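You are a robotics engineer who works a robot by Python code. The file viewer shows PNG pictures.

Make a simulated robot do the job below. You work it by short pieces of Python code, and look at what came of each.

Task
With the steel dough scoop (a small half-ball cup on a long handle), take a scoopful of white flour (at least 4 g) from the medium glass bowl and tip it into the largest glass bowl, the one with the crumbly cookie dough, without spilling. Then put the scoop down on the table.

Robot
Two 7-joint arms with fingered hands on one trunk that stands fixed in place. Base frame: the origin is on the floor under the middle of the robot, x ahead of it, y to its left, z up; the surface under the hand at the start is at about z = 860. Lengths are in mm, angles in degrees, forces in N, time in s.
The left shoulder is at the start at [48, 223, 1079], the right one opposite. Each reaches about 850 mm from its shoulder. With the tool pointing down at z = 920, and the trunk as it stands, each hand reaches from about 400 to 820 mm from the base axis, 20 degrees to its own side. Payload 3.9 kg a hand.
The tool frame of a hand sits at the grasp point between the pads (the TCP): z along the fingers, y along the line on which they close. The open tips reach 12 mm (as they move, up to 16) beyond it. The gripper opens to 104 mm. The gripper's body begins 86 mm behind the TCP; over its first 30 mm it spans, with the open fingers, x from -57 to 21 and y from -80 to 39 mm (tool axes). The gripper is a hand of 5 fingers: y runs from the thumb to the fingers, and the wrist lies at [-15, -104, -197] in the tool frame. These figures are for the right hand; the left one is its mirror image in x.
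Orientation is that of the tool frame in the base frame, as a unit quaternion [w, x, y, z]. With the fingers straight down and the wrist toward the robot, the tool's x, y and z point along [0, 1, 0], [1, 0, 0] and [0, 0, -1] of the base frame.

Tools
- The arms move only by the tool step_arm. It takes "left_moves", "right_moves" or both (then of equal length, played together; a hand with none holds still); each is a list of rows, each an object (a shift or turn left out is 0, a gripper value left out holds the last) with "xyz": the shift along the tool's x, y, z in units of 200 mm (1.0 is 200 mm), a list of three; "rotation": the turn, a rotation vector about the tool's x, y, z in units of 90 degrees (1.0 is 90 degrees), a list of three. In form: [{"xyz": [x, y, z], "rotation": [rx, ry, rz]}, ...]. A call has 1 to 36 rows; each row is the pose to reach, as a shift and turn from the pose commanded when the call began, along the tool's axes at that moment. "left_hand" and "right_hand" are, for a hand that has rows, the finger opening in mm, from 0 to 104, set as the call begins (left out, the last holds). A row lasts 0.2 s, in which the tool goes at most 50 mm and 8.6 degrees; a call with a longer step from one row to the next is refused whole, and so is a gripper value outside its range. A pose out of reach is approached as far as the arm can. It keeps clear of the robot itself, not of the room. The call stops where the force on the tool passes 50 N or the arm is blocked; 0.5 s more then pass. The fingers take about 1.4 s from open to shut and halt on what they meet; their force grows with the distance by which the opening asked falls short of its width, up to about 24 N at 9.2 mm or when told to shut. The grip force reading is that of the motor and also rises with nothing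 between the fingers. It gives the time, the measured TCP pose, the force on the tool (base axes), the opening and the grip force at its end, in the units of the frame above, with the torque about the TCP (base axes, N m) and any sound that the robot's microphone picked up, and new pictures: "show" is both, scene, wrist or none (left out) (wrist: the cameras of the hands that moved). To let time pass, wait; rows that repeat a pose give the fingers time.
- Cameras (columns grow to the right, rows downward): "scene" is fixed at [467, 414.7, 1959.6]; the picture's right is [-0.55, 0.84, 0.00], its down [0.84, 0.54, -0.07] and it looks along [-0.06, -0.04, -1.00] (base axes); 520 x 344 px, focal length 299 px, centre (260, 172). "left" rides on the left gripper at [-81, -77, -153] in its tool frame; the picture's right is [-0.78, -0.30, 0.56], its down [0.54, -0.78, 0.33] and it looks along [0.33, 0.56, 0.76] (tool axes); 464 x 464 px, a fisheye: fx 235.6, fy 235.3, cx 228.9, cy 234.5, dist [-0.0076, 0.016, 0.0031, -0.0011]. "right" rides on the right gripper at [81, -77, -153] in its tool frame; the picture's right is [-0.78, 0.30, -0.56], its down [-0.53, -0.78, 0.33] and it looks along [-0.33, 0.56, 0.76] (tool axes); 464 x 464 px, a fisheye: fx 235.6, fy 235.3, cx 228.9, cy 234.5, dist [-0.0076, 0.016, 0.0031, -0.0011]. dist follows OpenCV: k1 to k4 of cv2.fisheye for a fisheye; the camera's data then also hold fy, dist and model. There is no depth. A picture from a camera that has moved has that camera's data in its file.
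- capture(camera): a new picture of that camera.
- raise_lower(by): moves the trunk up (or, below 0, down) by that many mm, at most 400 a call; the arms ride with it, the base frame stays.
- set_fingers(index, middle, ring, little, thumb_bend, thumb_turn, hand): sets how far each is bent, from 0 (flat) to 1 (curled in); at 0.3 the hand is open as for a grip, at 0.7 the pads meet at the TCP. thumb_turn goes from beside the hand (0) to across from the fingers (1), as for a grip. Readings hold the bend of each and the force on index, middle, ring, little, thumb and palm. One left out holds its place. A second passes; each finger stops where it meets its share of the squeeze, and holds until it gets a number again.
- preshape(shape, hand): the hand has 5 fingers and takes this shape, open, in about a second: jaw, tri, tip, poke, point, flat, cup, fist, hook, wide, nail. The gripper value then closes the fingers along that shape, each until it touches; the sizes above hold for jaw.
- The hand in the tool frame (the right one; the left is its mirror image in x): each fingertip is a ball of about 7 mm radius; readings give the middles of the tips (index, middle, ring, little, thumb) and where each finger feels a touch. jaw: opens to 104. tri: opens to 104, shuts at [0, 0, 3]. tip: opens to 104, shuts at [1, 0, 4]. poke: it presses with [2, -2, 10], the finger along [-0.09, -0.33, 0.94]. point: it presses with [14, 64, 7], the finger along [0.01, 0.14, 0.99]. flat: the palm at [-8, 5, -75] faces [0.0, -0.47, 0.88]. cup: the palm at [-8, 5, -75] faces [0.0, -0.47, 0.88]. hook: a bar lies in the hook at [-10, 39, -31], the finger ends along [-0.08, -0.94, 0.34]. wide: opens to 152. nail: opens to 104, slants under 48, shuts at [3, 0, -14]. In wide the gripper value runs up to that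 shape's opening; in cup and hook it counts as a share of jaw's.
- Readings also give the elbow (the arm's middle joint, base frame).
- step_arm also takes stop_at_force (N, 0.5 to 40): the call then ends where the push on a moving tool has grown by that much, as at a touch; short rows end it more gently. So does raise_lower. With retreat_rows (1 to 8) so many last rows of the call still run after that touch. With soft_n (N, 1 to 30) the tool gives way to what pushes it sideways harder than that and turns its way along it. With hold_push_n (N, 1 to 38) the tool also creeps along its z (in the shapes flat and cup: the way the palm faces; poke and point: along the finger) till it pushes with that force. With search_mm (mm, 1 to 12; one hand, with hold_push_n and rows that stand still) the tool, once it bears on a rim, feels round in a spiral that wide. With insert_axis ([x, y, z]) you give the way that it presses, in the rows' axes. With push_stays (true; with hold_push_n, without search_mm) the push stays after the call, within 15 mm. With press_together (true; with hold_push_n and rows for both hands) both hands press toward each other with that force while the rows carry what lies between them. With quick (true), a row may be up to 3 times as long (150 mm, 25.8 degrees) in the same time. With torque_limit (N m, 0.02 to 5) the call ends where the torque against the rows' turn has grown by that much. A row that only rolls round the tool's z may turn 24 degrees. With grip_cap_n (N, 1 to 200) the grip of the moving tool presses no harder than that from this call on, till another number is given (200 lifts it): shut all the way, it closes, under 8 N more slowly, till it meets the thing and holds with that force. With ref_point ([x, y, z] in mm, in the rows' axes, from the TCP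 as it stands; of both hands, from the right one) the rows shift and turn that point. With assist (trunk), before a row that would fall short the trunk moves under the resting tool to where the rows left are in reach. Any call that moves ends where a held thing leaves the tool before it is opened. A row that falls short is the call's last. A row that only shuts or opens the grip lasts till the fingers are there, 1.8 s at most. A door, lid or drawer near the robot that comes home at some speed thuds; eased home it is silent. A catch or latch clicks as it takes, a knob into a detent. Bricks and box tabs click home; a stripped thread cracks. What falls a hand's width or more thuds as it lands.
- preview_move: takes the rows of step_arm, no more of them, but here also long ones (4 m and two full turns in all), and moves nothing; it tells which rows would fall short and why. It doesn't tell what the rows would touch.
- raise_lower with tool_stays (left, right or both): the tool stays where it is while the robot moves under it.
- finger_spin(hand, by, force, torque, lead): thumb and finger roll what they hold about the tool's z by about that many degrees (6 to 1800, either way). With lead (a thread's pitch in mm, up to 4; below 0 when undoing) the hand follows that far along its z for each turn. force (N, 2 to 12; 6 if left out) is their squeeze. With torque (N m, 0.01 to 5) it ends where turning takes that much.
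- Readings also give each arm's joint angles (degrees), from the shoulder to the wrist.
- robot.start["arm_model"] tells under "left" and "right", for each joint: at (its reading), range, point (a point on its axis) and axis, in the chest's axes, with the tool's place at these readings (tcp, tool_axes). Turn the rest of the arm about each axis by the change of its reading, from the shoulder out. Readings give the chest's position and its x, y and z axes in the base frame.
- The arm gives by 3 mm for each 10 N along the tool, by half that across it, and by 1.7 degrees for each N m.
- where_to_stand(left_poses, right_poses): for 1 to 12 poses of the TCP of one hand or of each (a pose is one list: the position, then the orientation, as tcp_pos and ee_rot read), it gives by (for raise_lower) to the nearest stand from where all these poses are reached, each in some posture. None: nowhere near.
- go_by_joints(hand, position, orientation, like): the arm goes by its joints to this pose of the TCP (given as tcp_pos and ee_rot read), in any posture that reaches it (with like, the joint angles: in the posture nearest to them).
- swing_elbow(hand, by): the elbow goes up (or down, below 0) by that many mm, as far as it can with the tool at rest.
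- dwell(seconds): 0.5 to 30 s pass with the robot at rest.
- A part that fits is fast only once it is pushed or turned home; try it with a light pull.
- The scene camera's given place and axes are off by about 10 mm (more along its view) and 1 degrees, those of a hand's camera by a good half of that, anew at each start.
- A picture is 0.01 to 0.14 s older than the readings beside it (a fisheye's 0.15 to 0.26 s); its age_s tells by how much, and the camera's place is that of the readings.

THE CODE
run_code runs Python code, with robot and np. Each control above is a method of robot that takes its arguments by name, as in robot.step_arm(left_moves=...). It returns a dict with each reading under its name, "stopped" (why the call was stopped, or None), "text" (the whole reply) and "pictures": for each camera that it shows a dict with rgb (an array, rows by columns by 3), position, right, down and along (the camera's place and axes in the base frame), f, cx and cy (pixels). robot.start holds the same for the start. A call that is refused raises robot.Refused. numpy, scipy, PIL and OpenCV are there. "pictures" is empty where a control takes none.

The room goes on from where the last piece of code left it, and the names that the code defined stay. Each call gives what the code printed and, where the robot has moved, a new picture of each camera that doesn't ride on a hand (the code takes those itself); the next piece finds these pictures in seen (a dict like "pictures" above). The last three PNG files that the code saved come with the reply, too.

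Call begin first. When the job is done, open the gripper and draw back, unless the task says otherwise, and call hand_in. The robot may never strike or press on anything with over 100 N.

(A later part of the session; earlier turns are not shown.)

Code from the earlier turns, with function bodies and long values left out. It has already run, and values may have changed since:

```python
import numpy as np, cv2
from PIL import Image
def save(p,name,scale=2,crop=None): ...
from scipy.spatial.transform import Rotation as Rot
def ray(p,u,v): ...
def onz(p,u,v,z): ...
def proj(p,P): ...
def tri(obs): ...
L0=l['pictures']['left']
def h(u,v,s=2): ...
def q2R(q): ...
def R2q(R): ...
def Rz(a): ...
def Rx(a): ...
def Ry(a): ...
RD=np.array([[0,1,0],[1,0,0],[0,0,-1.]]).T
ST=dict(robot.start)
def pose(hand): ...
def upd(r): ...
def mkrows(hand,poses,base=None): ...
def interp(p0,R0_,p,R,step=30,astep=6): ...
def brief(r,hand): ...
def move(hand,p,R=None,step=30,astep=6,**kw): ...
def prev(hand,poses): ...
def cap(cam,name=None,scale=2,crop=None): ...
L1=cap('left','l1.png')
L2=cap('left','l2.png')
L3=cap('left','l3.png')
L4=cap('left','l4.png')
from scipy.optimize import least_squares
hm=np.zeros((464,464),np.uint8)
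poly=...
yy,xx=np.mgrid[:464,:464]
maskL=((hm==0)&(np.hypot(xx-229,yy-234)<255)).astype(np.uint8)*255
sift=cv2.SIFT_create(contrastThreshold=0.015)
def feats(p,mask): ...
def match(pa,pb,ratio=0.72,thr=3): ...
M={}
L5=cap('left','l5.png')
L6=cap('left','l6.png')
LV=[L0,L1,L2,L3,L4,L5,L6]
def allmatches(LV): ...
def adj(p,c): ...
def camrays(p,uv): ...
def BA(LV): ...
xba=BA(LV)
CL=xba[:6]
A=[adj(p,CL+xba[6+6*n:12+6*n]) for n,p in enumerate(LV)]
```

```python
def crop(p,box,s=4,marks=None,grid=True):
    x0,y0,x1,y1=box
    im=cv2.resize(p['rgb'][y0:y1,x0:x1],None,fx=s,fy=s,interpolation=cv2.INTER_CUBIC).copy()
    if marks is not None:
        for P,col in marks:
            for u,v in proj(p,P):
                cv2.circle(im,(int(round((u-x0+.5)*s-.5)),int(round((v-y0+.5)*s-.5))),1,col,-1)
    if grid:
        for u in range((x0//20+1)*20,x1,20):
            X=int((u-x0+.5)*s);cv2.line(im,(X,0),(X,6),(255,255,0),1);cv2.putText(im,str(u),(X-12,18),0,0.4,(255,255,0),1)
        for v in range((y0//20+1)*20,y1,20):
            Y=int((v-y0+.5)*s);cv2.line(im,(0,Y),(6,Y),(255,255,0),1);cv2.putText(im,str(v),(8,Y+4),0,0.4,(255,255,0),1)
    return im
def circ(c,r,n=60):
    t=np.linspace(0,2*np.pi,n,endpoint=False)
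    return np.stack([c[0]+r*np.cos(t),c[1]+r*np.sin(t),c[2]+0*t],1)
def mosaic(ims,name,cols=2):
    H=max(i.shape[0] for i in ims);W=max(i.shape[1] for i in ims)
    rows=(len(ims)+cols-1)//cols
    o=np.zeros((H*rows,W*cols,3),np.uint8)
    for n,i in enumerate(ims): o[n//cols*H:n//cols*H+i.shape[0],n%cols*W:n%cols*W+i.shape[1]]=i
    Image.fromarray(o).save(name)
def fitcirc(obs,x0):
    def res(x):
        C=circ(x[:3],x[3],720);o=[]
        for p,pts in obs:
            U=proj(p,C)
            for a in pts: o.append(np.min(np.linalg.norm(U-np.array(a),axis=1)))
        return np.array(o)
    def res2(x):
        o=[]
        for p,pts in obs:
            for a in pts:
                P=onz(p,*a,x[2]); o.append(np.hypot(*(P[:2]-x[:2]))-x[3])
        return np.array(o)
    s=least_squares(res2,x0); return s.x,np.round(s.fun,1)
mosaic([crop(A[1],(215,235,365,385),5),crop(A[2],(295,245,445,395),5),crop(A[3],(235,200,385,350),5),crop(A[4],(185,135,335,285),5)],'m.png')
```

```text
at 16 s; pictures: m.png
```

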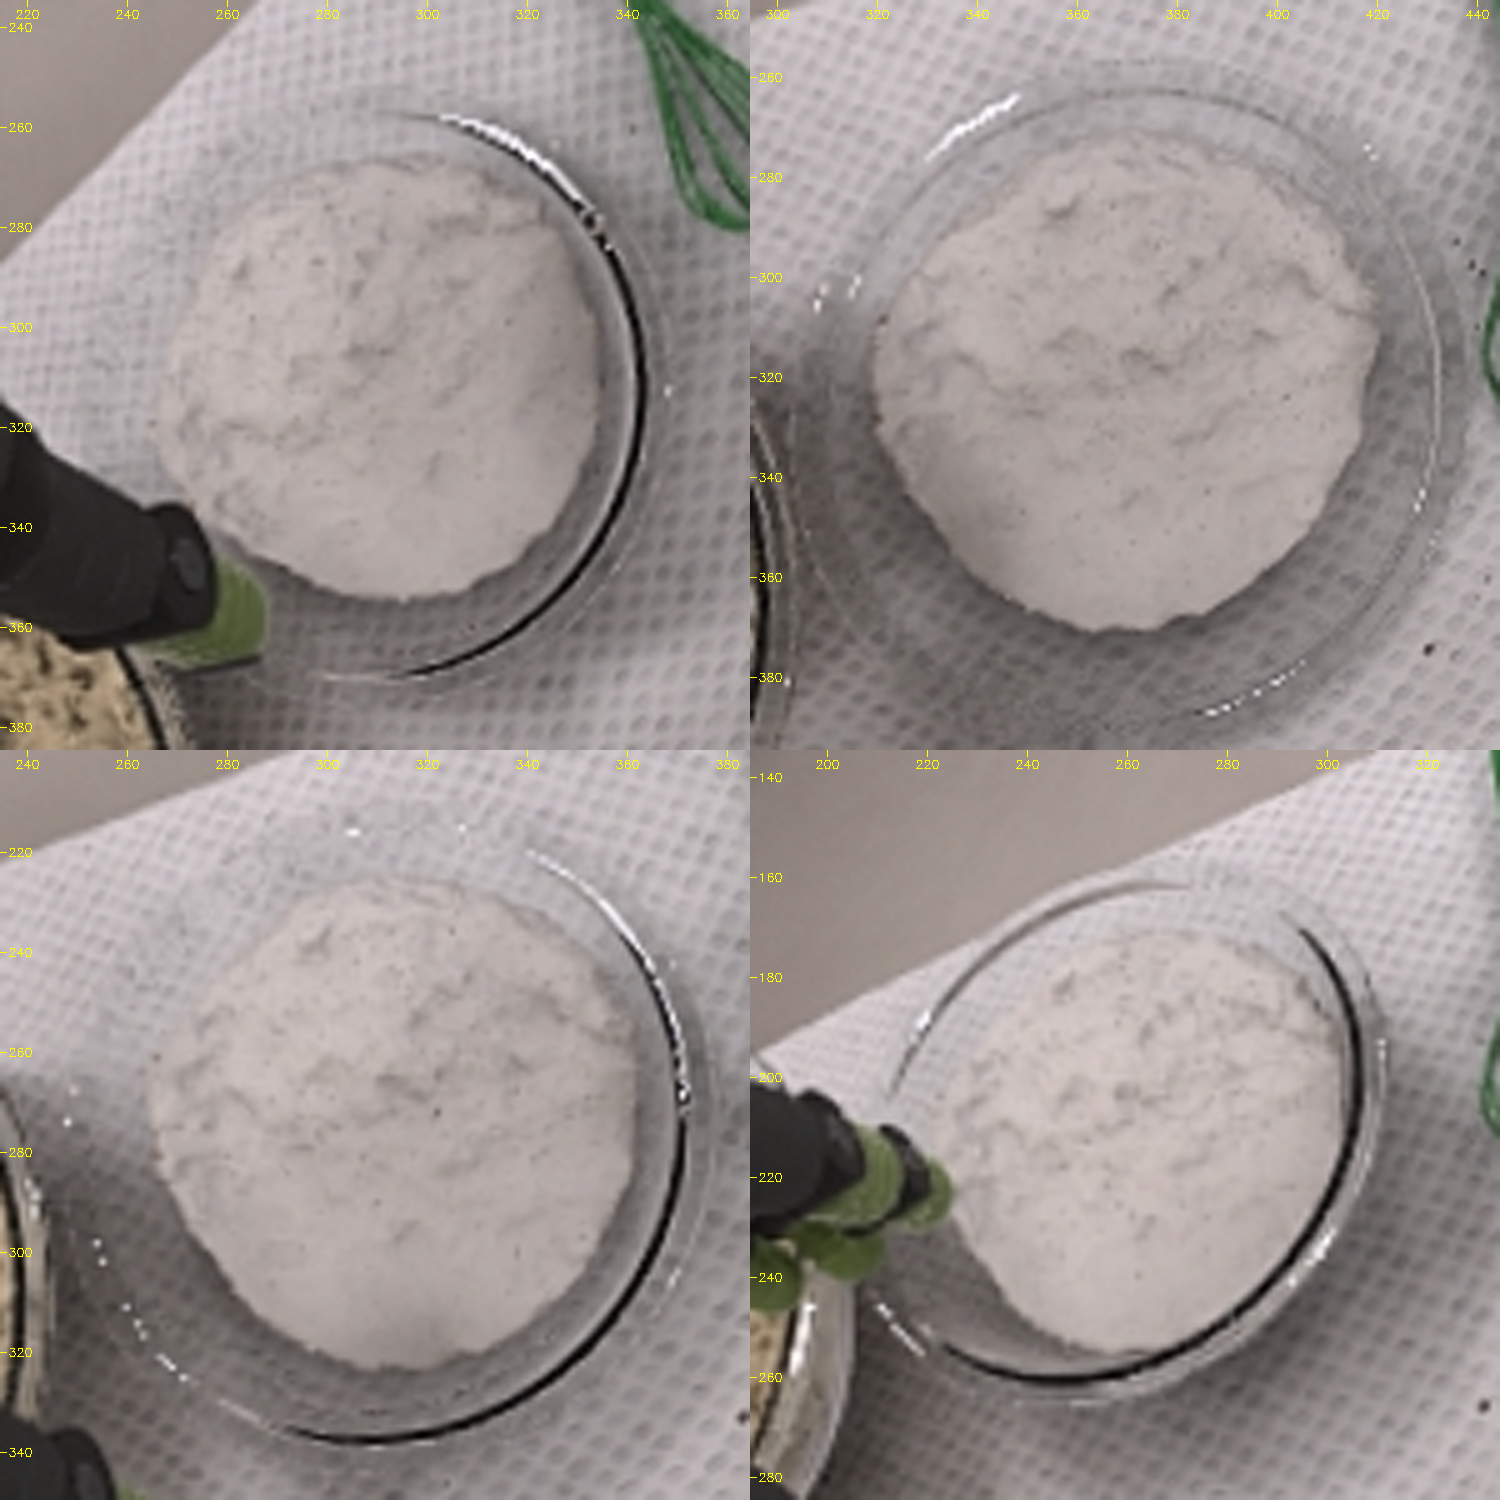

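```python
def mp(pts,box,off,s=5): return [((u-off[0]+.5)/s-.5+box[0],(v-off[1]+.5)/s-.5+box[1]) for u,v in pts]
b1,b2,b3,b4=(215,235),(295,245),(235,200),(185,135)
rim=[(A[1],mp([(405,674),(500,645),(580,573),(630,470),(642,380),(625,290),(570,200),(500,142),(420,116)],b1,(0,0))),
(A[2],mp([(1160,91),(1260,115),(1380,215),(1437,370),(1418,505),(1300,665),(1210,713),(970,143),(855,285),(805,560)],b2,(750,0))),
(A[3],mp([(290,1431),(380,1440),(500,1412),(600,1325),(665,1215),(683,1110),(655,980),(540,855),(183,1377),(100,1250)],b3,(0,750))),
(A[4],mp([(945,1347),(1060,1382),(1180,1348),(1290,1255),(1350,1140),(1355,1040),(1303,930),(1160,884),(1050,912),(960,975),(895,1090)],b4,(750,750)))]
print('rim',fitcirc(rim,[520,570,950,85]))
fl=[(A[1],mp([(400,599),(520,560),(598,400),(570,250),(430,158),(270,180),(165,370),(170,490),(260,565)],b1,(0,0))),
(A[2],mp([(1130,130),(1270,185),(1375,320),(1340,480),(1230,605),(1120,630),(980,575),(875,400),(920,260),(1020,175)],b2,(750,0))),
(A[3],mp([(400,877),(540,925),(635,1070),(615,1220),(520,1335),(410,1368),(260,1320),(150,1120),(195,1000),(290,905)],b3,(0,750))),
(A[4],mp([(1180,932),(1290,975),(1342,1090),(1120,1352),(1010,1290),(940,1140),(980,1030),(1080,955)],b4,(750,750)))]
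print('flour',fitcirc(fl,[520,570,920,70]))
# flour surface points
for (i,j),m in M.items():
    if (i,j)==(1,3): continue
    for a,b,X in m:
        X,e=tri([(A[i],*a),(A[j],*b)])
        if np.hypot(X[0]-525,X[1]-575)<75 and np.abs(e).max()<.6: print((i,j),np.round(X))
mosaic([crop(A[1],(120,314,270,464),5),crop(A[2],(160,275,320,445),5),crop(A[3],(120,235,270,420),4),crop(A[0],(80,314,230,464),5)],'m.png')
```

```text
rim (array([521.747, 575.517, 943.334,  93.438]), array([-1.4,  0.6,  0.5, -0.1,  0.1,  0. , -0.4,  0.4,  0.4, -0.7, -0.8,
       -0.8,  0.4,  0.6,  0.8,  0.8, -0.1, -2.4, 10.3, -1.3, -1.3, -0. ,
       -1.7, -0.7,  0.1,  1.1,  2.2, -0.7, -0.8, -1.4, -0.5, -0.6, -0.4,
        0.5,  0.1,  0.9, -1.1, -0.2,  1.5, -3.7]))
flour (array([528.609, 578.645, 922.287,  78.51 ]), array([-1.8,  3.7,  1.5,  2.3, -0.6,  2.9, -0.6,  5.6, -3. , -0.9, -5.2,
        0.9, -3.5, -1.3, -2.7, -5.7,  1.7, -0.2, -4.1, -0.8, -2.9,  0.3,
        1.6,  3.1,  0.9, -3.2,  3. ,  0.7,  1.1, -1. , -0.6,  2.6,  7.2,
       -6.7,  0.3,  5.2,  0.3]))
(0, 3) [568. 570. 928.]
(0, 3) [554. 572. 928.]
(0, 3) [530. 577. 919.]
(0, 3) [565. 530. 916.]
(0, 4) [572. 576. 936.]
(0, 4) [567. 577. 934.]
(0, 4) [558. 581. 931.]
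(0, 4) [567. 568. 930.]
(0, 4) [538. 572. 921.]
(1, 2) [558. 635. 934.]
(1, 2) [508. 627. 920.]
(1, 2) [561. 622. 937.]
(1, 2) [537. 581. 928.]
(1, 2) [576. 573. 933.]
(1, 2) [547. 566. 926.]
(1, 2) [453. 562. 903.]
(1, 2) [453. 562. 903.]
(1, 4) [530. 586. 924.]
(1, 4) [537. 583. 924.]
(1, 4) [570. 547. 924.]
(2, 3) [508. 627. 918.]
(2, 3) [453. 562. 903.]
(2, 3) [527. 604. 926.]
(2, 3) [524. 597. 921.]
(2, 3) [497. 557. 909.]
(2, 3) [497. 557. 909.]
(2, 3) [523. 553. 915.]
(2, 3) [591. 595. 938.]
(2, 3) [560. 575. 933.]
(2, 3) [565. 558. 927.]
(2, 3) [565. 521. 919.]
(2, 4) [539. 577. 925.]
(2, 4) [538. 571. 922.]
(2, 4) [530. 550. 915.]
(3, 4) [511. 643. 921.]
(3, 4) [511. 643. 921.]
(3, 4) [523. 649. 923.]
(3, 4) [499. 622. 918.]
(3, 4) [560. 622. 932.]
(3, 4) [530. 586. 924.]
(3, 4) [539. 587. 928.]
(3, 4) [567. 570. 929.]
(3, 4) [561. 550. 919.]
(3, 4) [587. 545. 928.]
(3, 4) [565. 530. 916.]
(0, 6) [525. 575. 917.]
(0, 6) [545. 557. 919.]
(0, 6) [540. 551. 916.]
(1, 6) [508. 639. 917.]
(1, 6) [494. 634. 917.]
(2, 5) [578. 557. 926.]
(2, 6) [543. 566. 922.]
(4, 6) [507. 639. 918.]
(4, 6) [520. 599. 919.]
at 16 s; pictures: m.png
```

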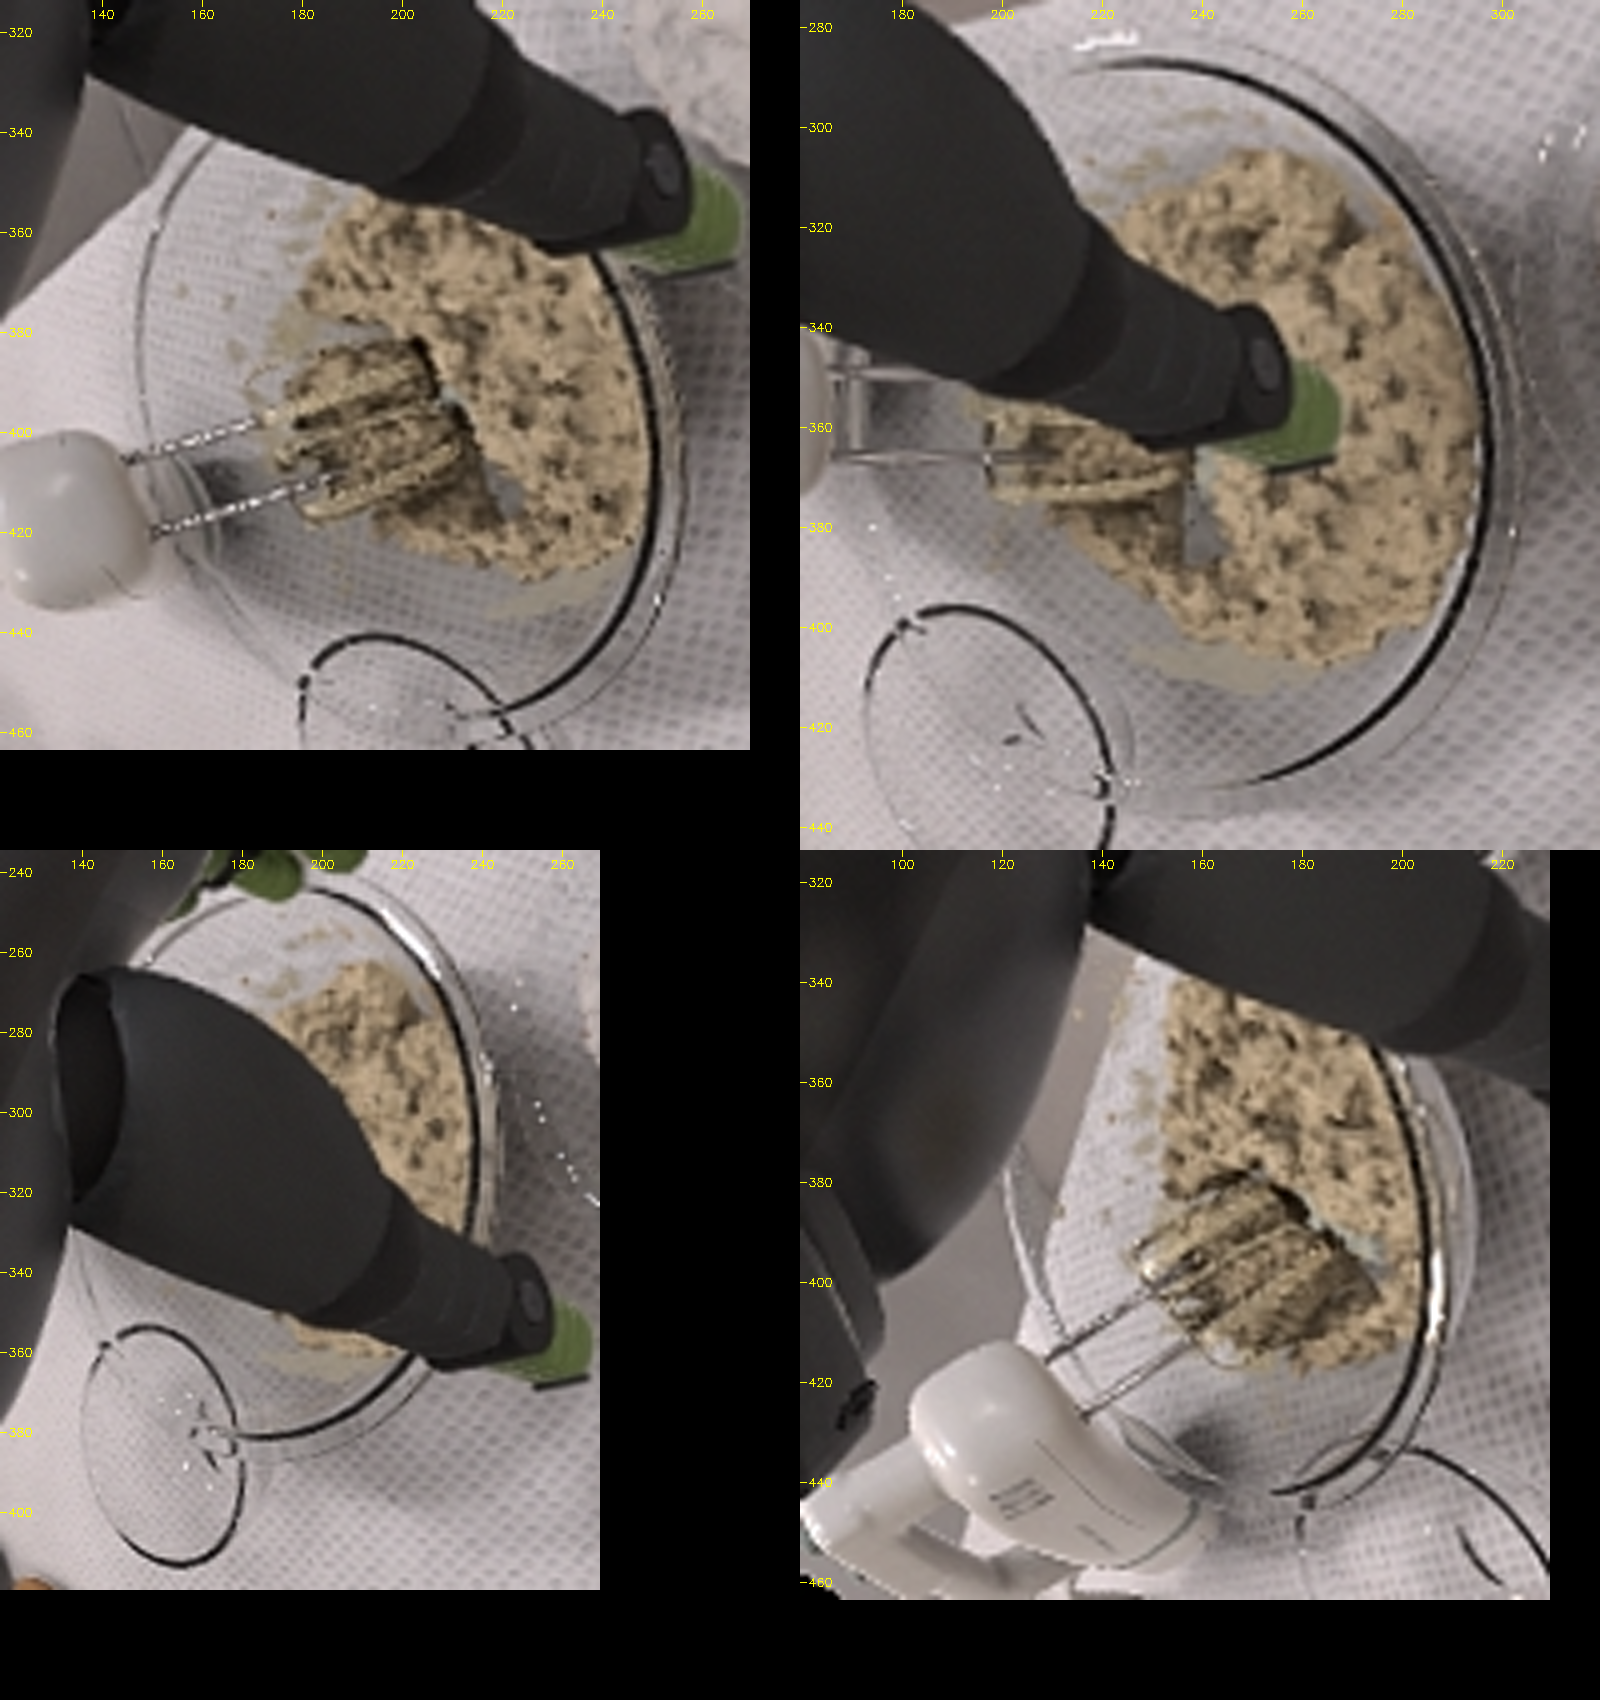

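```python
rimD=[(A[1],mp([(205,140),(150,240),(140,350),(170,490),(230,620),(500,711),(600,640),(652,500),(645,360),(600,265)],(120,314),(0,0))),
(A[2],mp([(1080,70),(1170,62),(1300,115),(1420,250),(1485,430),(1460,600),(1370,725),(1260,781)],(160,275),(800,0))),
(A[3],mp([(150,955),(230,897),(320,890),(420,960),(470,1090),(470,1220),(400,1370),(330,1423),(250,1438)],(120,235),(0,850),4)),
(A[0],mp([(1378,1055),(1415,1200),(1420,1340),(1370,1450),(1280,1495),(1010,1200),(1060,1325)],(80,314),(800,850)))]
print('rimD',fitcirc(rimD,[330,720,980,120]))
for (i,j),m in M.items():
    if (i,j)==(1,3): continue
    for a,b,X in m:
        X,e=tri([(A[i],*a),(A[j],*b)])
        if np.hypot(X[0]-330,X[1]-730)<115 and np.abs(e).max()<.4: print(np.round(X),end=' ')
print()
print('shaft1',tri([(A[1],*mp([(130,461)],(120,314),(0,0))[0]),(A[0],*mp([(1045,1360)],(80,314),(800,850))[0])]))
print('shaft2',tri([(A[1],*mp([(157,532)],(120,314),(0,0))[0]),(A[0],*mp([(1085,1417)],(80,314),(800,850))[0]),(A[2],*mp([(832,458)],(160,275),(800,0))[0])]))
print('beater tip',tri([(A[1],*mp([(458,440)],(120,314),(0,0))[0]),(A[2],*mp([(1192,465)],(160,275),(800,0))[0])]))
egg=[(A[0],[h(*a) for a in [(565,630),(670,528),(772,630),(665,741),(595,560),(745,700)]]),(A[4],[h(*a) for a in [(600,639),(710,750),(598,860),(486,760),(680,675)]]),(A[5],[h(*a) for a in [(560,667),(667,770),(570,874),(460,770)]]),(A[6],[h(*a) for a in [(480,763),(403,835),(595,870),(560,795)]])]
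print('egg',fitcirc(egg,[333,354,910,70]))
```

```text
rimD (array([341.467, 728.495, 969.966, 130.181]), array([ 0.3, -0.2, -3.9, -5.7,  5.8, -0.4, -1. , -0.5,  2.4,  0.6,  0.8,
        0.9, -1.9, -3.8, -0.8, -0.3, -0.2, -0.4,  0.9,  0.8,  0.5,  0.6,
       -0.2,  0.5, -0.2, -0.7, -0.7,  1.9, -1.9,  1.2,  2. ,  1. ,  7.8,
       -5.3]))
[393. 826. 925.] [345. 838. 927.] [271. 719. 903.] [336. 680. 914.] [314. 672. 914.] [316. 669. 912.] [334. 661. 914.] [342. 659. 908.] [316. 647. 915.] [406. 715. 917.] [444. 732. 923.] [356. 720. 905.] [238. 677. 863.] [318. 753. 910.] [380. 709. 910.] [319. 630. 863.] 
shaft1 (array([278.53 , 826.284, 991.955]), [array([-0.3,  0. ]), array([ 0.2, -0.1])])
shaft2 (array([251.17 , 806.847, 990.572]), [array([-0.4,  0.3]), array([ 0.2, -0.1]), array([ 0.3, -0.2])])
beater tip (array([313.381, 726.812, 897.492]), [array([ 0.4, -0.8]), array([-0.7,  0.6])])
egg (array([345.305, 369.365, 924.498,  81.865]), array([-0.1,  0.2,  0.2,  0.5,  1.9, -0.8, -0.1,  0.1, -0.1,  0.6, -0.1,
       -0.3, -0.4,  0.2, -0.7, -1.3, -0.7, -0.1,  1. ]))
at 16 s; pictures: none, as the robot has not moved
```

```python
AM=robot.start['arm_model']['left']
def fk(q,am=AM):
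    R=np.eye(3);t=np.zeros(3);pts=[]
    for i in range(7):
        p=np.array(am['point'][i]);a=np.array(am['axis'][i]);pts.append(R@p+t)
        Ri=Rot.from_rotvec(a/np.linalg.norm(a)*(q[i]-am['at'][i]),degrees=True).as_matrix()
        t=R@(p-Ri@p)+t;R=R@Ri
    return R@np.array(am['tcp'])+t,R@np.array(am['tool_axes']).T,np.array(pts)
def chest(): return np.array(ST['chest position']),np.array(ST['chest axes']).T
cp,cR=chest();p,R,pts=fk(ST['left_joint angles']);print(cR@p+cp,pose('left')[0],cp,cR)
# scoop orientation: phi azimuth of handle->cup, pitch down, roll (pour)
def Rs(phi,pitch=0,roll=0):
    return Rz(phi)@Ry(pitch)@Rx(-roll)@Rz(90)@RD
print(Rs(0,0,90))
LC=115
def tp(c,phi,pitch=0,roll=0):
    R=Rs(phi,pitch,roll); return np.array(c,float)+LC*R[:,0],R
key=[(np.array([435,80,882.]),Rs(149.3)),(np.array([435,80,1000.]),Rs(149.3)),tp([540,580,1000],55),tp([510,550,905],55,55),tp([540,590,905],55,32),tp([540,590,960],55,0),tp([385,685,1005],85),tp([385,685,970],85,25,60),tp([385,685,970],85,25,120)]
PL=[list(map(float,p))+R2q(R) for p,R in key]
print(robot.where_to_stand(left_poses=PL))
for a in PL: print(robot.where_to_stand(left_poses=[a])['text'],end='; ')
```

```text
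[ 469.08   198.987 1079.021] [ 471.   200.7 1077.2] [   4.5    0.3 1092.9] [[ 0.993  0.     0.12 ]
 [ 0.     1.    -0.001]
 [-0.12   0.001  0.993]]
[[-1.  0.  0.]
 [ 0.  0. -1.]
 [-0. -1. -0.]]
{'stopped': None, 'text': 'by: None', 'by': None, 'pictures': {}}
by: 0.0; by: 0.0; by: 0.0; by: None; by: None; by: -100.0; by: 0.0; by: 0.0; by: 0.0;
at 16 s; pictures: scene
```

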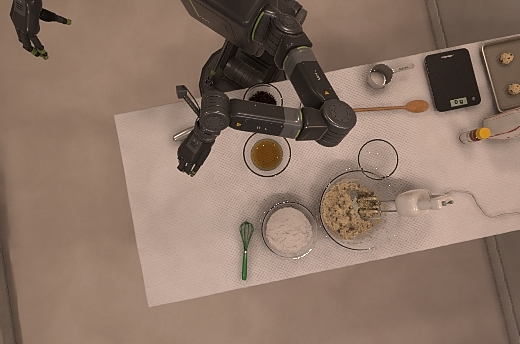

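```python
LO=np.array(AM['range'])[:,0];HI=np.array(AM['range'])[:,1]
def ik(p,R,q0,ez=None,dz=0,w=0.02):
    cp,cR=chest();cp=cp+[0,0,dz]
    def res(q):
        pp,RR,pts=fk(q)
        o=[cR@pp+cp-p,3*Rot.from_matrix(R.T@cR@RR).as_rotvec(degrees=True)]
        if ez is None: o.append(w*(q-q0))
        else: o.append([0.03*((cR@pts[3]+cp)[2]-ez)])
        return np.concatenate(o)
    s=least_squares(res,np.clip(q0,LO+2.1,HI-2.1),bounds=(LO+2,HI-2),max_nfev=60)
    pts=fk(s.x)[2]@cR.T+cp
    return s.x,np.linalg.norm(s.fun[:6]),pts
def trace(keys,dz=0,q=None,start=None):
    q=np.array(ST['left_joint angles']) if q is None else q
    p0,R0_=pose('left') if start is None else start
    for p,R in keys:
        worst=0
        for pp,RR in interp(p0,R0_,p,R,80,20):
            q,e,pts=ik(pp,RR,q,dz=dz);worst=max(worst,e)
        print(np.round(p),'q',np.round(q),'err',round(worst,1),'elb',np.round(pts[3]),'wr',np.round(pts[5]))
        p0,R0_=p,R
    return q
key=[(np.array([435,80,1000.]),Rs(200)),(np.array([435,80,1000.]),Rs(149.3)),(np.array([435,80,882.]),Rs(149.3)),(np.array([435,80,1030.]),Rs(149.3)),(np.array([450,200,1050.]),Rs(270)),(np.array([420,450,1050.]),Rs(0)),
tp([520,575,1000],0),tp([500,575,915],0,50),tp([540,575,905],0,32),tp([540,575,960],0,0),tp([540,575,1005],0,0),tp([390,680,1005],0),tp([390,680,970],-10,50),tp([390,680,970],-40,85),tp([390,680,995],-45,115)]
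for dz in (0,80):
    print(dz);trace(key,dz)
```

```text
0
[ 435.   80. 1000.] q [109.  47. -85. 112. 106. -63.  -4.] err 0.0 elb [ 275.  447. 1143.] wr [ 413.  183. 1197.]
[ 435.   80. 1000.] q [101.  35. -77.  90. 127. -88. -61.] err 0.0 elb [ 322.  392. 1115.] wr [ 501.  162. 1197.]
[435.  80. 882.] q [ 90.  37. -82.  93. 118. -79. -67.] err 0.0 elb [ 316.  401. 1059.] wr [ 501.  162. 1079.]
[ 435.   80. 1030.] q [104.  34. -76.  88. 129. -91. -59.] err 0.0 elb [ 323.  387. 1130.] wr [ 501.  162. 1227.]
[ 450.  200. 1050.] q [122.  56. -87. 122.  81. -87.  66.] err 0.0 elb [ 222.  482. 1175.] wr [ 346.  215. 1247.]
[ 420.  450. 1050.] q [ 153.   62. -132.  105.   83. -113.  117.] err 0.0 elb [ 147.  503. 1221.] wr [ 405.  346. 1247.]
[ 405.  575. 1000.] q [ 156.   78. -139.   99.   65. -106.   99.] err 0.0 elb [  98.  538. 1152.] wr [ 390.  471. 1197.]
[ 426.  575. 1003.] q [ 126.   43. -145.   54.   83. -113.   62.] err 14.4 elb [ 265.  437. 1197.] wr [ 562.  473. 1145.]
[442. 575. 966.] q [ 130.   50. -142.   65.   82. -107.   79.] err 0.0 elb [ 236.  463. 1197.] wr [ 534.  471. 1141.]
[425. 575. 960.] q [ 147.   76. -138.   97.   65. -100.  103.] err 0.0 elb [ 114.  535. 1153.] wr [ 410.  471. 1157.]
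[ 425.  575. 1005.] q [ 151.   74. -136.   94.   67. -104.   99.] err 0.0 elb [ 115.  532. 1166.] wr [ 410.  471. 1202.]
[ 275.  680. 1005.] q [ 139.  104. -101.  101.   45. -113.   68.] err 0.0 elb [   2.  544. 1047.] wr [ 260.  576. 1202.]
[ 317.  693. 1058.] q [ -21.  124.    8.   71.   73. -104.   49.] err 0.2 elb [ 149.  490. 1244.] wr [ 438.  565. 1196.]
[ 382.  686. 1085.] q [-31. 136.   1.  84.  57. -95.  36.] err 0.0 elb [ 203.  448. 1265.] wr [ 465.  481. 1117.]
[ 424.  646. 1099.] q [ -45.  145.   -1.   84.   46. -104.   30.] err 0.0 elb [ 266.  409. 1240.] wr [ 481.  441. 1029.]
80
[ 435.   80. 1000.] q [104.  48. -93. 115.  98. -53.  -4.] err 0.0 elb [ 274.  452. 1196.] wr [ 413.  183. 1197.]
[ 435.   80. 1000.] q [ 95.  37. -83.  93. 123. -80. -66.] err 0.0 elb [ 317.  401. 1166.] wr [ 501.  162. 1197.]
[435.  80. 882.] q [ 85.  36. -88.  91. 115. -71. -73.] err 0.0 elb [ 313.  398. 1111.] wr [ 501.  162. 1079.]
[ 435.   80. 1030.] q [ 98.  36. -82.  92. 125. -82. -64.] err 0.0 elb [ 318.  399. 1180.] wr [ 501.  162. 1227.]
[ 450.  200. 1050.] q [111.  59. -90. 128.  69. -82.  71.] err 0.0 elb [ 224.  491. 1216.] wr [ 346.  215. 1247.]
[ 420.  450. 1050.] q [ 131.   69. -117.  111.   72. -113.  122.] err 0.0 elb [ 158.  521. 1238.] wr [ 405.  346. 1247.]
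[ 405.  575. 1000.] q [ 130.   83. -122.  102.   58. -101.  104.] err 0.0 elb [  96.  544. 1192.] wr [ 390.  471. 1197.]
[ 426.  575. 1003.] q [ 114.   45. -137.   53.   80. -113.   68.] err 0.0 elb [ 279.  442. 1228.] wr [ 567.  471. 1141.]
[442. 575. 966.] q [ 117.   53. -134.   65.   78. -103.   85.] err 0.0 elb [ 245.  473. 1230.] wr [ 534.  471. 1141.]
[425. 575. 960.] q [ 129.   78. -130.   98.   60.  -93.  109.] err 0.0 elb [ 118.  539. 1202.] wr [ 410.  471. 1157.]
[ 425.  575. 1005.] q [ 134.   79. -127.   98.   61.  -99.  105.] err 0.0 elb [ 115.  539. 1209.] wr [ 410.  471. 1202.]
[ 275.  680. 1005.] q [ 136.  110. -111.  105.   44. -103.   75.] err 0.0 elb [ -24.  536. 1106.] wr [ 260.  576. 1202.]
[ 317.  693. 1058.] q [ 136.   72. -138.   75.   52. -113.   51.] err 0.0 elb [ 139.  529. 1229.] wr [ 438.  565. 1196.]
[ 382.  686. 1085.] q [ 127.   63. -145.   83.   32. -108.   30.] err 0.0 elb [ 188.  508. 1236.] wr [ 465.  481. 1117.]
[ 424.  646. 1099.] q [ 114.   54. -145.   79.   17. -113.   17.] err 14.3 elb [ 240.  480. 1213.] wr [ 484.  446. 1037.]
at 16 s; pictures: none, as the robot has not moved
```

```python
PT=np.array(AM['point']);AX=np.array(AM['axis']);AX=AX/np.linalg.norm(AX,axis=1)[:,None];AT=np.array(AM['at'])
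KS=[np.array([[0,-a[2],a[1]],[a[2],0,-a[0]],[-a[1],a[0],0]]) for a in AX];K2=[k@k for k in KS]
TCP0=np.array(AM['tcp']);TA=np.array(AM['tool_axes']).T
def fkj(q):
    R=np.eye(3);t=np.zeros(3);pts=np.zeros((7,3));ax=np.zeros((7,3));d=np.radians(q-AT)
    for i in range(7):
        pts[i]=R@PT[i]+t;ax[i]=R@AX[i]
        Ri=np.eye(3)+np.sin(d[i])*KS[i]+(1-np.cos(d[i]))*K2[i]
        t=R@(PT[i]-Ri@PT[i])+t;R=R@Ri
    return R@TCP0+t,R@TA,pts,ax
def ikm(p,R,q0,dz=0,it=60):
    cp,cR=chest();cp=cp+[0,0,dz]
    pc=cR.T@(p-cp);Rc=cR.T@R;q=np.array(q0,float)
    for n in range(it):
        pp,RR,pts,ax=fkj(q)
        e=np.concatenate([(pc-pp)/200,cv2.Rodrigues(Rc@RR.T)[0].ravel()])
        J=np.vstack([np.cross(ax,pp-pts).T/200,ax.T])
        Ji=J.T@np.linalg.inv(J@J.T+1e-3*np.eye(6))
        m=np.minimum(q-LO,HI-q);sg=np.where(q-LO<HI-q,1,-1)
        wgt=np.exp(-(m-m.min())/6);g=sg*wgt/wgt.sum()*0.12*(n<it-8)
        nv=np.linalg.svd(J)[2][-1]
        dq=Ji@e+nv*(nv@g)
        dq*=min(1,0.3/np.abs(dq).max());q=q+np.degrees(dq)
    return q,np.linalg.norm(e)*200,np.minimum(q-LO,HI-q).min(),pts@cR.T+cp
qs=np.array([120,70,-120,90,60,-100,90.])
for dz in (0,80,160):
  print('dz',dz)
  for phi in (-30,-15,0,15,30):
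    print(phi,end=': ')
    for c,pi in (([500,565,915],50),([520,565,905],40),([545,565,905],30),([550,565,950],10)):
        q,e,m,pts=ikm(*tp(c,phi,pi),qs,dz);print(f'm{m:4.0f} e{e:3.0f} q4 {q[3]:3.0f} ez {pts[3][2]:.0f}',end=' | ')
    print()
```

```text
dz 0
-30: m   7 e  0 q4  78 ez 1186 | m  12 e  0 q4  79 ez 1168 | m  18 e  0 q4  79 ez 1152 | m  25 e  0 q4  87 ez 1122 | 
-15: m   2 e  0 q4  67 ez 1197 | m   6 e  0 q4  72 ez 1186 | m  11 e  0 q4  74 ez 1173 | m  16 e  0 q4  89 ez 1144 | 
0: m  -2 e  0 q4  54 ez 1195 | m   2 e  0 q4  62 ez 1194 | m   6 e  0 q4  68 ez 1187 | m  10 e  0 q4  87 ez 1171 | 
15: m  -8 e  0 q4  37 ez 1176 | m  -3 e  0 q4  50 ez 1189 | m   2 e  0 q4  58 ez 1191 | m   6 e  0 q4  82 ez 1195 | 
30: m -17 e  7 q4  19 ez 1114 | m  -9 e  0 q4  33 ez 1167 | m  -3 e  0 q4  45 ez 1183 | m   4 e  0 q4  74 ez 1209 | 
dz 80
-30: m  11 e  0 q4  78 ez 1228 | m  17 e  0 q4  80 ez 1211 | m  23 e  0 q4  79 ez 1197 | m  33 e  0 q4  88 ez 1178 | 
-15: m   6 e  0 q4  68 ez 1237 | m  11 e  0 q4  72 ez 1226 | code15:24: RuntimeWarning: divide by zero encountered in scalar divide
  dq*=min(1,0.3/np.abs(dq).max());q=q+np.degrees(dq)
m  16 e  0 q4  75 ez 1214 | m  23 e  0 q4  90 ez 1193 | 
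0: m   2 e  0 q4  55 ez 1234 | m   7 e  0 q4  63 ez 1232 | m  11 e  0 q4  68 ez 1226 | m  16 e  0 q4  89 ez 1215 | 
15: m  -3 e  0 q4  38 ez 1215 | m   2 e  0 q4  50 ez 1227 | m   7 e  0 q4  59 ez 1229 | m  12 e  0 q4  84 ez 1234 | 
30: m -13 e  7 q4  11 ez 1135 | m  -4 e  0 q4  34 ez 1206 | m   3 e  0 q4  46 ez 1220 | m   9 e  0 q4  76 ez 1246 | 
dz 160
-30: m  16 e  0 q4  75 ez 1266 | m  22 e  0 q4  76 ez 1253 | m  29 e  0 q4  76 ez 1241 | m  41 e  0 q4  87 ez 1236 | 
-15: m  11 e  0 q4  64 ez 1271 | m  17 e  0 q4  69 ez 1262 | m  22 e  0 q4  72 ez 1253 | m  31 e  0 q4  88 ez 1246 | 
0: m   7 e  0 q4  51 ez 1264 | m  12 e  0 q4  59 ez 1264 | m  17 e  0 q4  64 ez 1260 | m  23 e  0 q4  87 ez 1260 | 
15: m   2 e  0 q4  31 ez 1239 | m   8 e  0 q4  45 ez 1256 | m  13 e  0 q4  54 ez 1260 | m  18 e  0 q4  82 ez 1274 | 
30: m  -6 e 13 q4  21 ez 1190 | m   1 e  0 q4  25 ez 1227 | m   8 e  0 q4  40 ez 1248 | m  15 e  0 q4  74 ez 1281 |
at 16 s; pictures: none, as the robot has not moved
```

```python
r=upd(robot.raise_lower(by=130));print(r['text'])
def tiltpose(c,phi,T,psi):
    # level scoop at azimuth phi, tilted by T toward the downhill direction psi (0 = cup's front, 90 = finger side)
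    ax=Rz(phi+psi)@np.array([0,1.,0])
    R=Rot.from_rotvec(ax*T,degrees=True).as_matrix()@Rs(phi)
    return np.array(c,float)+LC*R[:,0],R
for T in (60,90,120):
  print('T',T)
  for psi in (0,30,60):
    print(' psi',psi,end=': ')
    for phi in (-120,-90,-60,-30,0):
        p,R=tiltpose([390,680,990],phi,T,psi)
        q,e,m,pts=ikm(p,R,np.array([120,70,-120,80,40,-100,40.]));print(f'{phi}: m{m:4.0f} e{e:3.0f} q4 {q[3]:3.0f} w{np.round(pts[5])}',end=' | ')
    print()
```

```text
time_s: 17.8
left_tcp_pos: [472.4, 200.4, 1210.1]
left_ee_rot: [0.003, 0.765, 0.644, 0.002]
left_wrist_force: [-0.4, -0.4, 0.6]
left_torque: [0.01, 0.01, -0.02]
left_gripper_width: 103.6
left_grasp_force: 0.1
left_shape: jaw
left_bend: [0.3, 0.3, 0.3, 0.3, 0.3, 0.97]
left_finger forces: [0.0, 0.0, 0.1, 0.0, 0.1, 0.0]
left_fingertips: [[-5.8, 57.3, 3.9], [10.3, 59.9, 3.8], [28.2, 60.6, 0.3], [43.2, 56.8, -18.9], [0.0, -58.5, 2.2]]
left_joint angles: [93.6, 48.5, -58.1, 108.5, 74.3, -96.4, 44.6]
left_elbow: [241.3, 454.8, 1244.9]
right_tcp_pos: [429.4, -302.8, 1259.0]
right_ee_rot: [-0.001, 0.707, 0.707, 0.001]
right_wrist_force: [1.2, 0.3, -0.2]
right_torque: [0.02, 0.03, 0.03]
right_gripper_width: 103.6
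right_grasp_force: 0.0
right_shape: jaw
right_bend: [0.3, 0.3, 0.3, 0.3, 0.3, 0.97]
right_finger forces: [0.1, 0.0, 0.0, 0.0, 0.0, 0.0]
right_fingertips: [[5.4, 58.6, 2.4], [-11.0, 59.2, 4.0], [-28.2, 59.2, 0.2], [-43.0, 56.5, -19.1], [0.3, -59.0, 2.1]]
right_joint angles: [99.1, 60.7, -53.5, 108.9, -99.6, 104.5, -137.3]
right_elbow: [188.4, -499.0, 1262.4]
trunk travel left (down, up): [-340.0, 51.0]
chest position: [-24.2, -1.1, 1223.2]
chest axes: [[0.9999, 0.0, -0.013], [0.0, 1.0, 0.0004], [0.013, -0.0004, 0.9999]]
T 60
 psi 0: -120: m  44 e  0 q4  88 w[ 247.  641. 1201.] | -90: m  47 e  0 q4  97 w[ 286.  574. 1201.] | -60: m  32 e  0 q4  93 w[ 352.  536. 1201.] | -30: m  12 e  0 q4  76 w[ 429.  537. 1201.] | 0: m   3 e  0 q4  44 w[ 496.  576. 1201.] | 
 psi 30: -120: m  58 e  0 q4  79 w[ 365.  592. 1231.] | -90: m  41 e  0 q4  68 w[ 412.  591. 1231.] | -60: m  28 e  0 q4  49 w[ 454.  614. 1231.] | -30: m  10 e  5 q4  12 w[ 474.  650. 1230.] | 0: m   4 e 35 q4  11 w[ 456.  665. 1229.] | 
 psi 60: -120: m  19 e  0 q4  21 w[ 489.  630. 1223.] | -90: m -11 e 32 q4  -9 w[ 469.  658. 1215.] | -60: m  10 e 68 q4  12 w[ 435.  685. 1201.] | -30: m  10 e 67 q4  12 w[ 401.  714. 1208.] | 0: m   4 e 48 q4  13 w[ 364.  741. 1217.] | 
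T 90
 psi 0: -120: m  36 e  0 q4 108 w[ 201.  561. 1120.] | -90: m  33 e  0 q4 111 w[ 286.  483. 1120.] | -60: m  14 e  0 q4  93 w[ 398.  457. 1120.] | -30: m   6 e  0 q4  57 w[ 509.  491. 1120.] | 0: m   3 e 44 q4  11 w[ 546.  537. 1125.] | 
 psi 30: -120: m  45 e  0 q4  98 w[ 365.  483. 1155.] | -90: m  27 e  0 q4  72 w[ 467.  496. 1155.] | -60: m   9 e  6 q4  11 w[ 542.  555. 1154.] | -30: m   9 e 77 q4  11 w[ 518.  587. 1154.] | 0: m  -6 e122 q4  11 w[ 493.  622. 1179.] | 
 psi 60: -120: m  26 e  0 q4  28 w[ 541.  539. 1145.] | -90: m  11 e 76 q4  13 w[ 518.  584. 1134.] | -60: m   9 e124 q4  11 w[ 485.  627. 1147.] | -30: m  -0 e144 q4  11 w[ 444.  674. 1174.] | 0: m -13 e137 q4  11 w[ 383.  727. 1210.] | 
T 120
 psi 0: -120: m  36 e  0 q4 105 w[ 182.  528. 1004.] | -90: m  20 e  0 q4 105 w[ 286.  444. 1004.] | -60: m   2 e  0 q4  82 w[ 417.  424. 1004.] | -30: m  10 e  0 q4  24 w[ 542.  472. 1004.] | 0: m   2 e 92 q4  11 w[ 539.  502. 1028.] | 
 psi 30: -120: m  26 e  0 q4  97 w[ 365.  427. 1034.] | -90: m  16 e  0 q4  60 w[ 495.  448. 1034.] | -60: m   9 e 49 q4  11 w[ 544.  502. 1041.] | -30: m   6 e129 q4  11 w[ 527.  543. 1063.] | 0: m  -8 e185 q4  11 w[ 508.  586. 1101.] | 
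 psi 60: -120: m  17 e 15 q4  19 w[ 550.  488. 1028.] | -90: m   9 e108 q4  11 w[ 526.  534. 1043.] | -60: m   5 e169 q4  11 w[ 504.  582. 1076.] | -30: m  -8 e204 q4  11 w[ 473.  634. 1120.] | 0: m -22 e217 q4  11 w[ 420.  695. 1173.] |
at 18 s; pictures: scene
```

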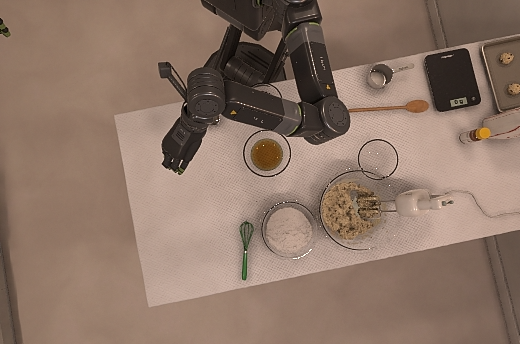

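```python
Rt=Rz(-55)@RD@Rx(-20)
prev('left',[([440,150,1030],Rt),([435,80,990],Rs(149.3))])
move('left',[440,150,1030],Rt)
L7=cap('left','l7.png')
move('left',[435,80,990],Rs(149.3))
L8=cap('left','l8.png')
```

```text
every row is in reach
left fingertips at the last pose, as now bent (base frame): [[399.0, 33.0, 988.0], [413.0, 24.0, 987.0], [427.0, 14.0, 991.0], [441.0, 9.0, 1010.0], [463.0, 131.0, 989.0]]
t 20.3 stopped None pos [436.2, 152.0, 1030.3] F [0.0, 0.2, 0.4] w 103.6 J [56.4, 65.4, -58.3, 119.9, 84.5, -40.1, -7.5] elb [143.5, 517.1, 1150.1]
 err [-3.8  2.   0.3] 0.4
t 23.2 stopped None pos [436.1, 76.2, 991.6] F [-0.6, 0.0, 0.1] w 103.6 J [71.5, 30.2, -67.0, 84.2, 107.0, -87.9, -69.3] elb [294.0, 371.1, 1139.4]
 err [ 1.1 -3.8  1.6] 0.4
at 23 s; pictures: scene, l7.png, l8.png
```

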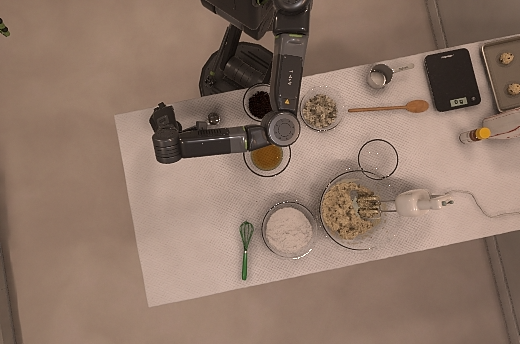

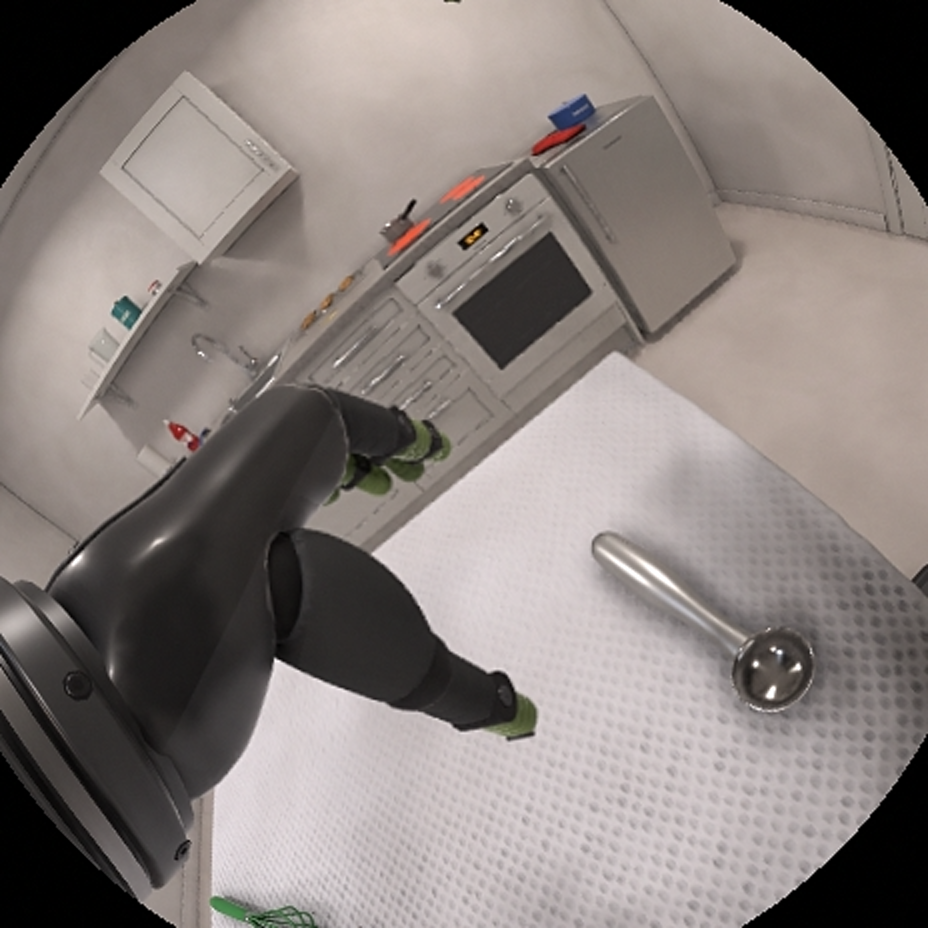

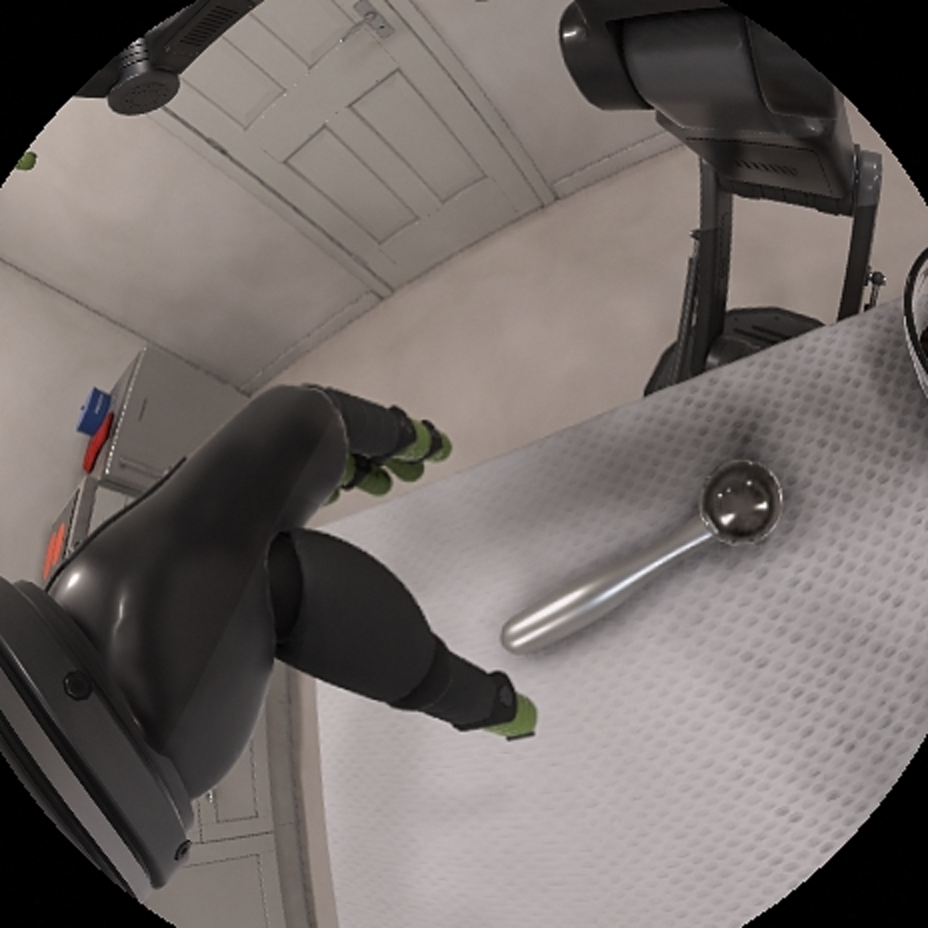

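```python
LV=[L0,L1,L2,L3,L4,L5,L6,L7,L8]
allmatches(LV);print({k:len(v) for k,v in M.items() if k[1]>6})
xba=BA(LV); CL=xba[:6]
A=[adj(p,CL+xba[6+6*n:12+6*n]) for n,p in enumerate(LV)]
print('speck',tri([(A[1],*h(751,652)),(A[2],*h(861,749)),(A[0],*h(548,519)),(A[3],*h(768,667)),(A[4],*h(663,532)),(A[5],*h(509,583))]))
mosaic([crop(A[6],(320,225,470,375),5),crop(A[7],(280,235,430,385),5),crop(A[8],(245,200,395,350),5),crop(A[5],(334,250,464,400),5)],'m.png')
```

```text
{(0, 7): 68, (0, 8): 5, (1, 7): 3, (1, 8): 0, (2, 7): 0, (2, 8): 1, (3, 7): 5, (3, 8): 2, (4, 7): 2, (4, 8): 22, (5, 7): 11, (5, 8): 22, (6, 7): 128, (6, 8): 36, (7, 8): 79}
cost 2356.165870347074 499.01191884467386 c [ 2.716  8.229  4.604  0.04   0.048 -0.083] sd [0.279 0.378 1.559 0.058 0.043 0.079]
[[ 0.349 -0.525  0.181  0.02   0.091 -0.095]
 [-0.357  0.02   1.45   0.217  0.069  0.183]
 [-0.188  0.217  0.414 -0.071 -0.047 -0.091]
 [ 0.752  0.25  -0.744 -0.169 -0.032 -0.029]
 [-0.591  0.114 -0.203 -0.006 -0.126  0.109]
 [-1.004 -0.837 -1.181  0.07  -0.075 -0.027]
 [ 0.739  0.251 -0.03   0.055  0.089 -0.086]
 [ 0.54   0.184 -0.269 -0.087  0.083  0.035]
 [-0.214  0.409  0.427 -0.028 -0.05  -0.001]]
speck (array([506.831, 432.832, 860.787]), [array([-0. , -0.1]), array([0.2, 0. ]), array([-0.1, -0. ]), array([-0.2, -0.1]), array([0.3, 0.1]), array([0. , 0.2])])
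at 23 s; pictures: m.png
```

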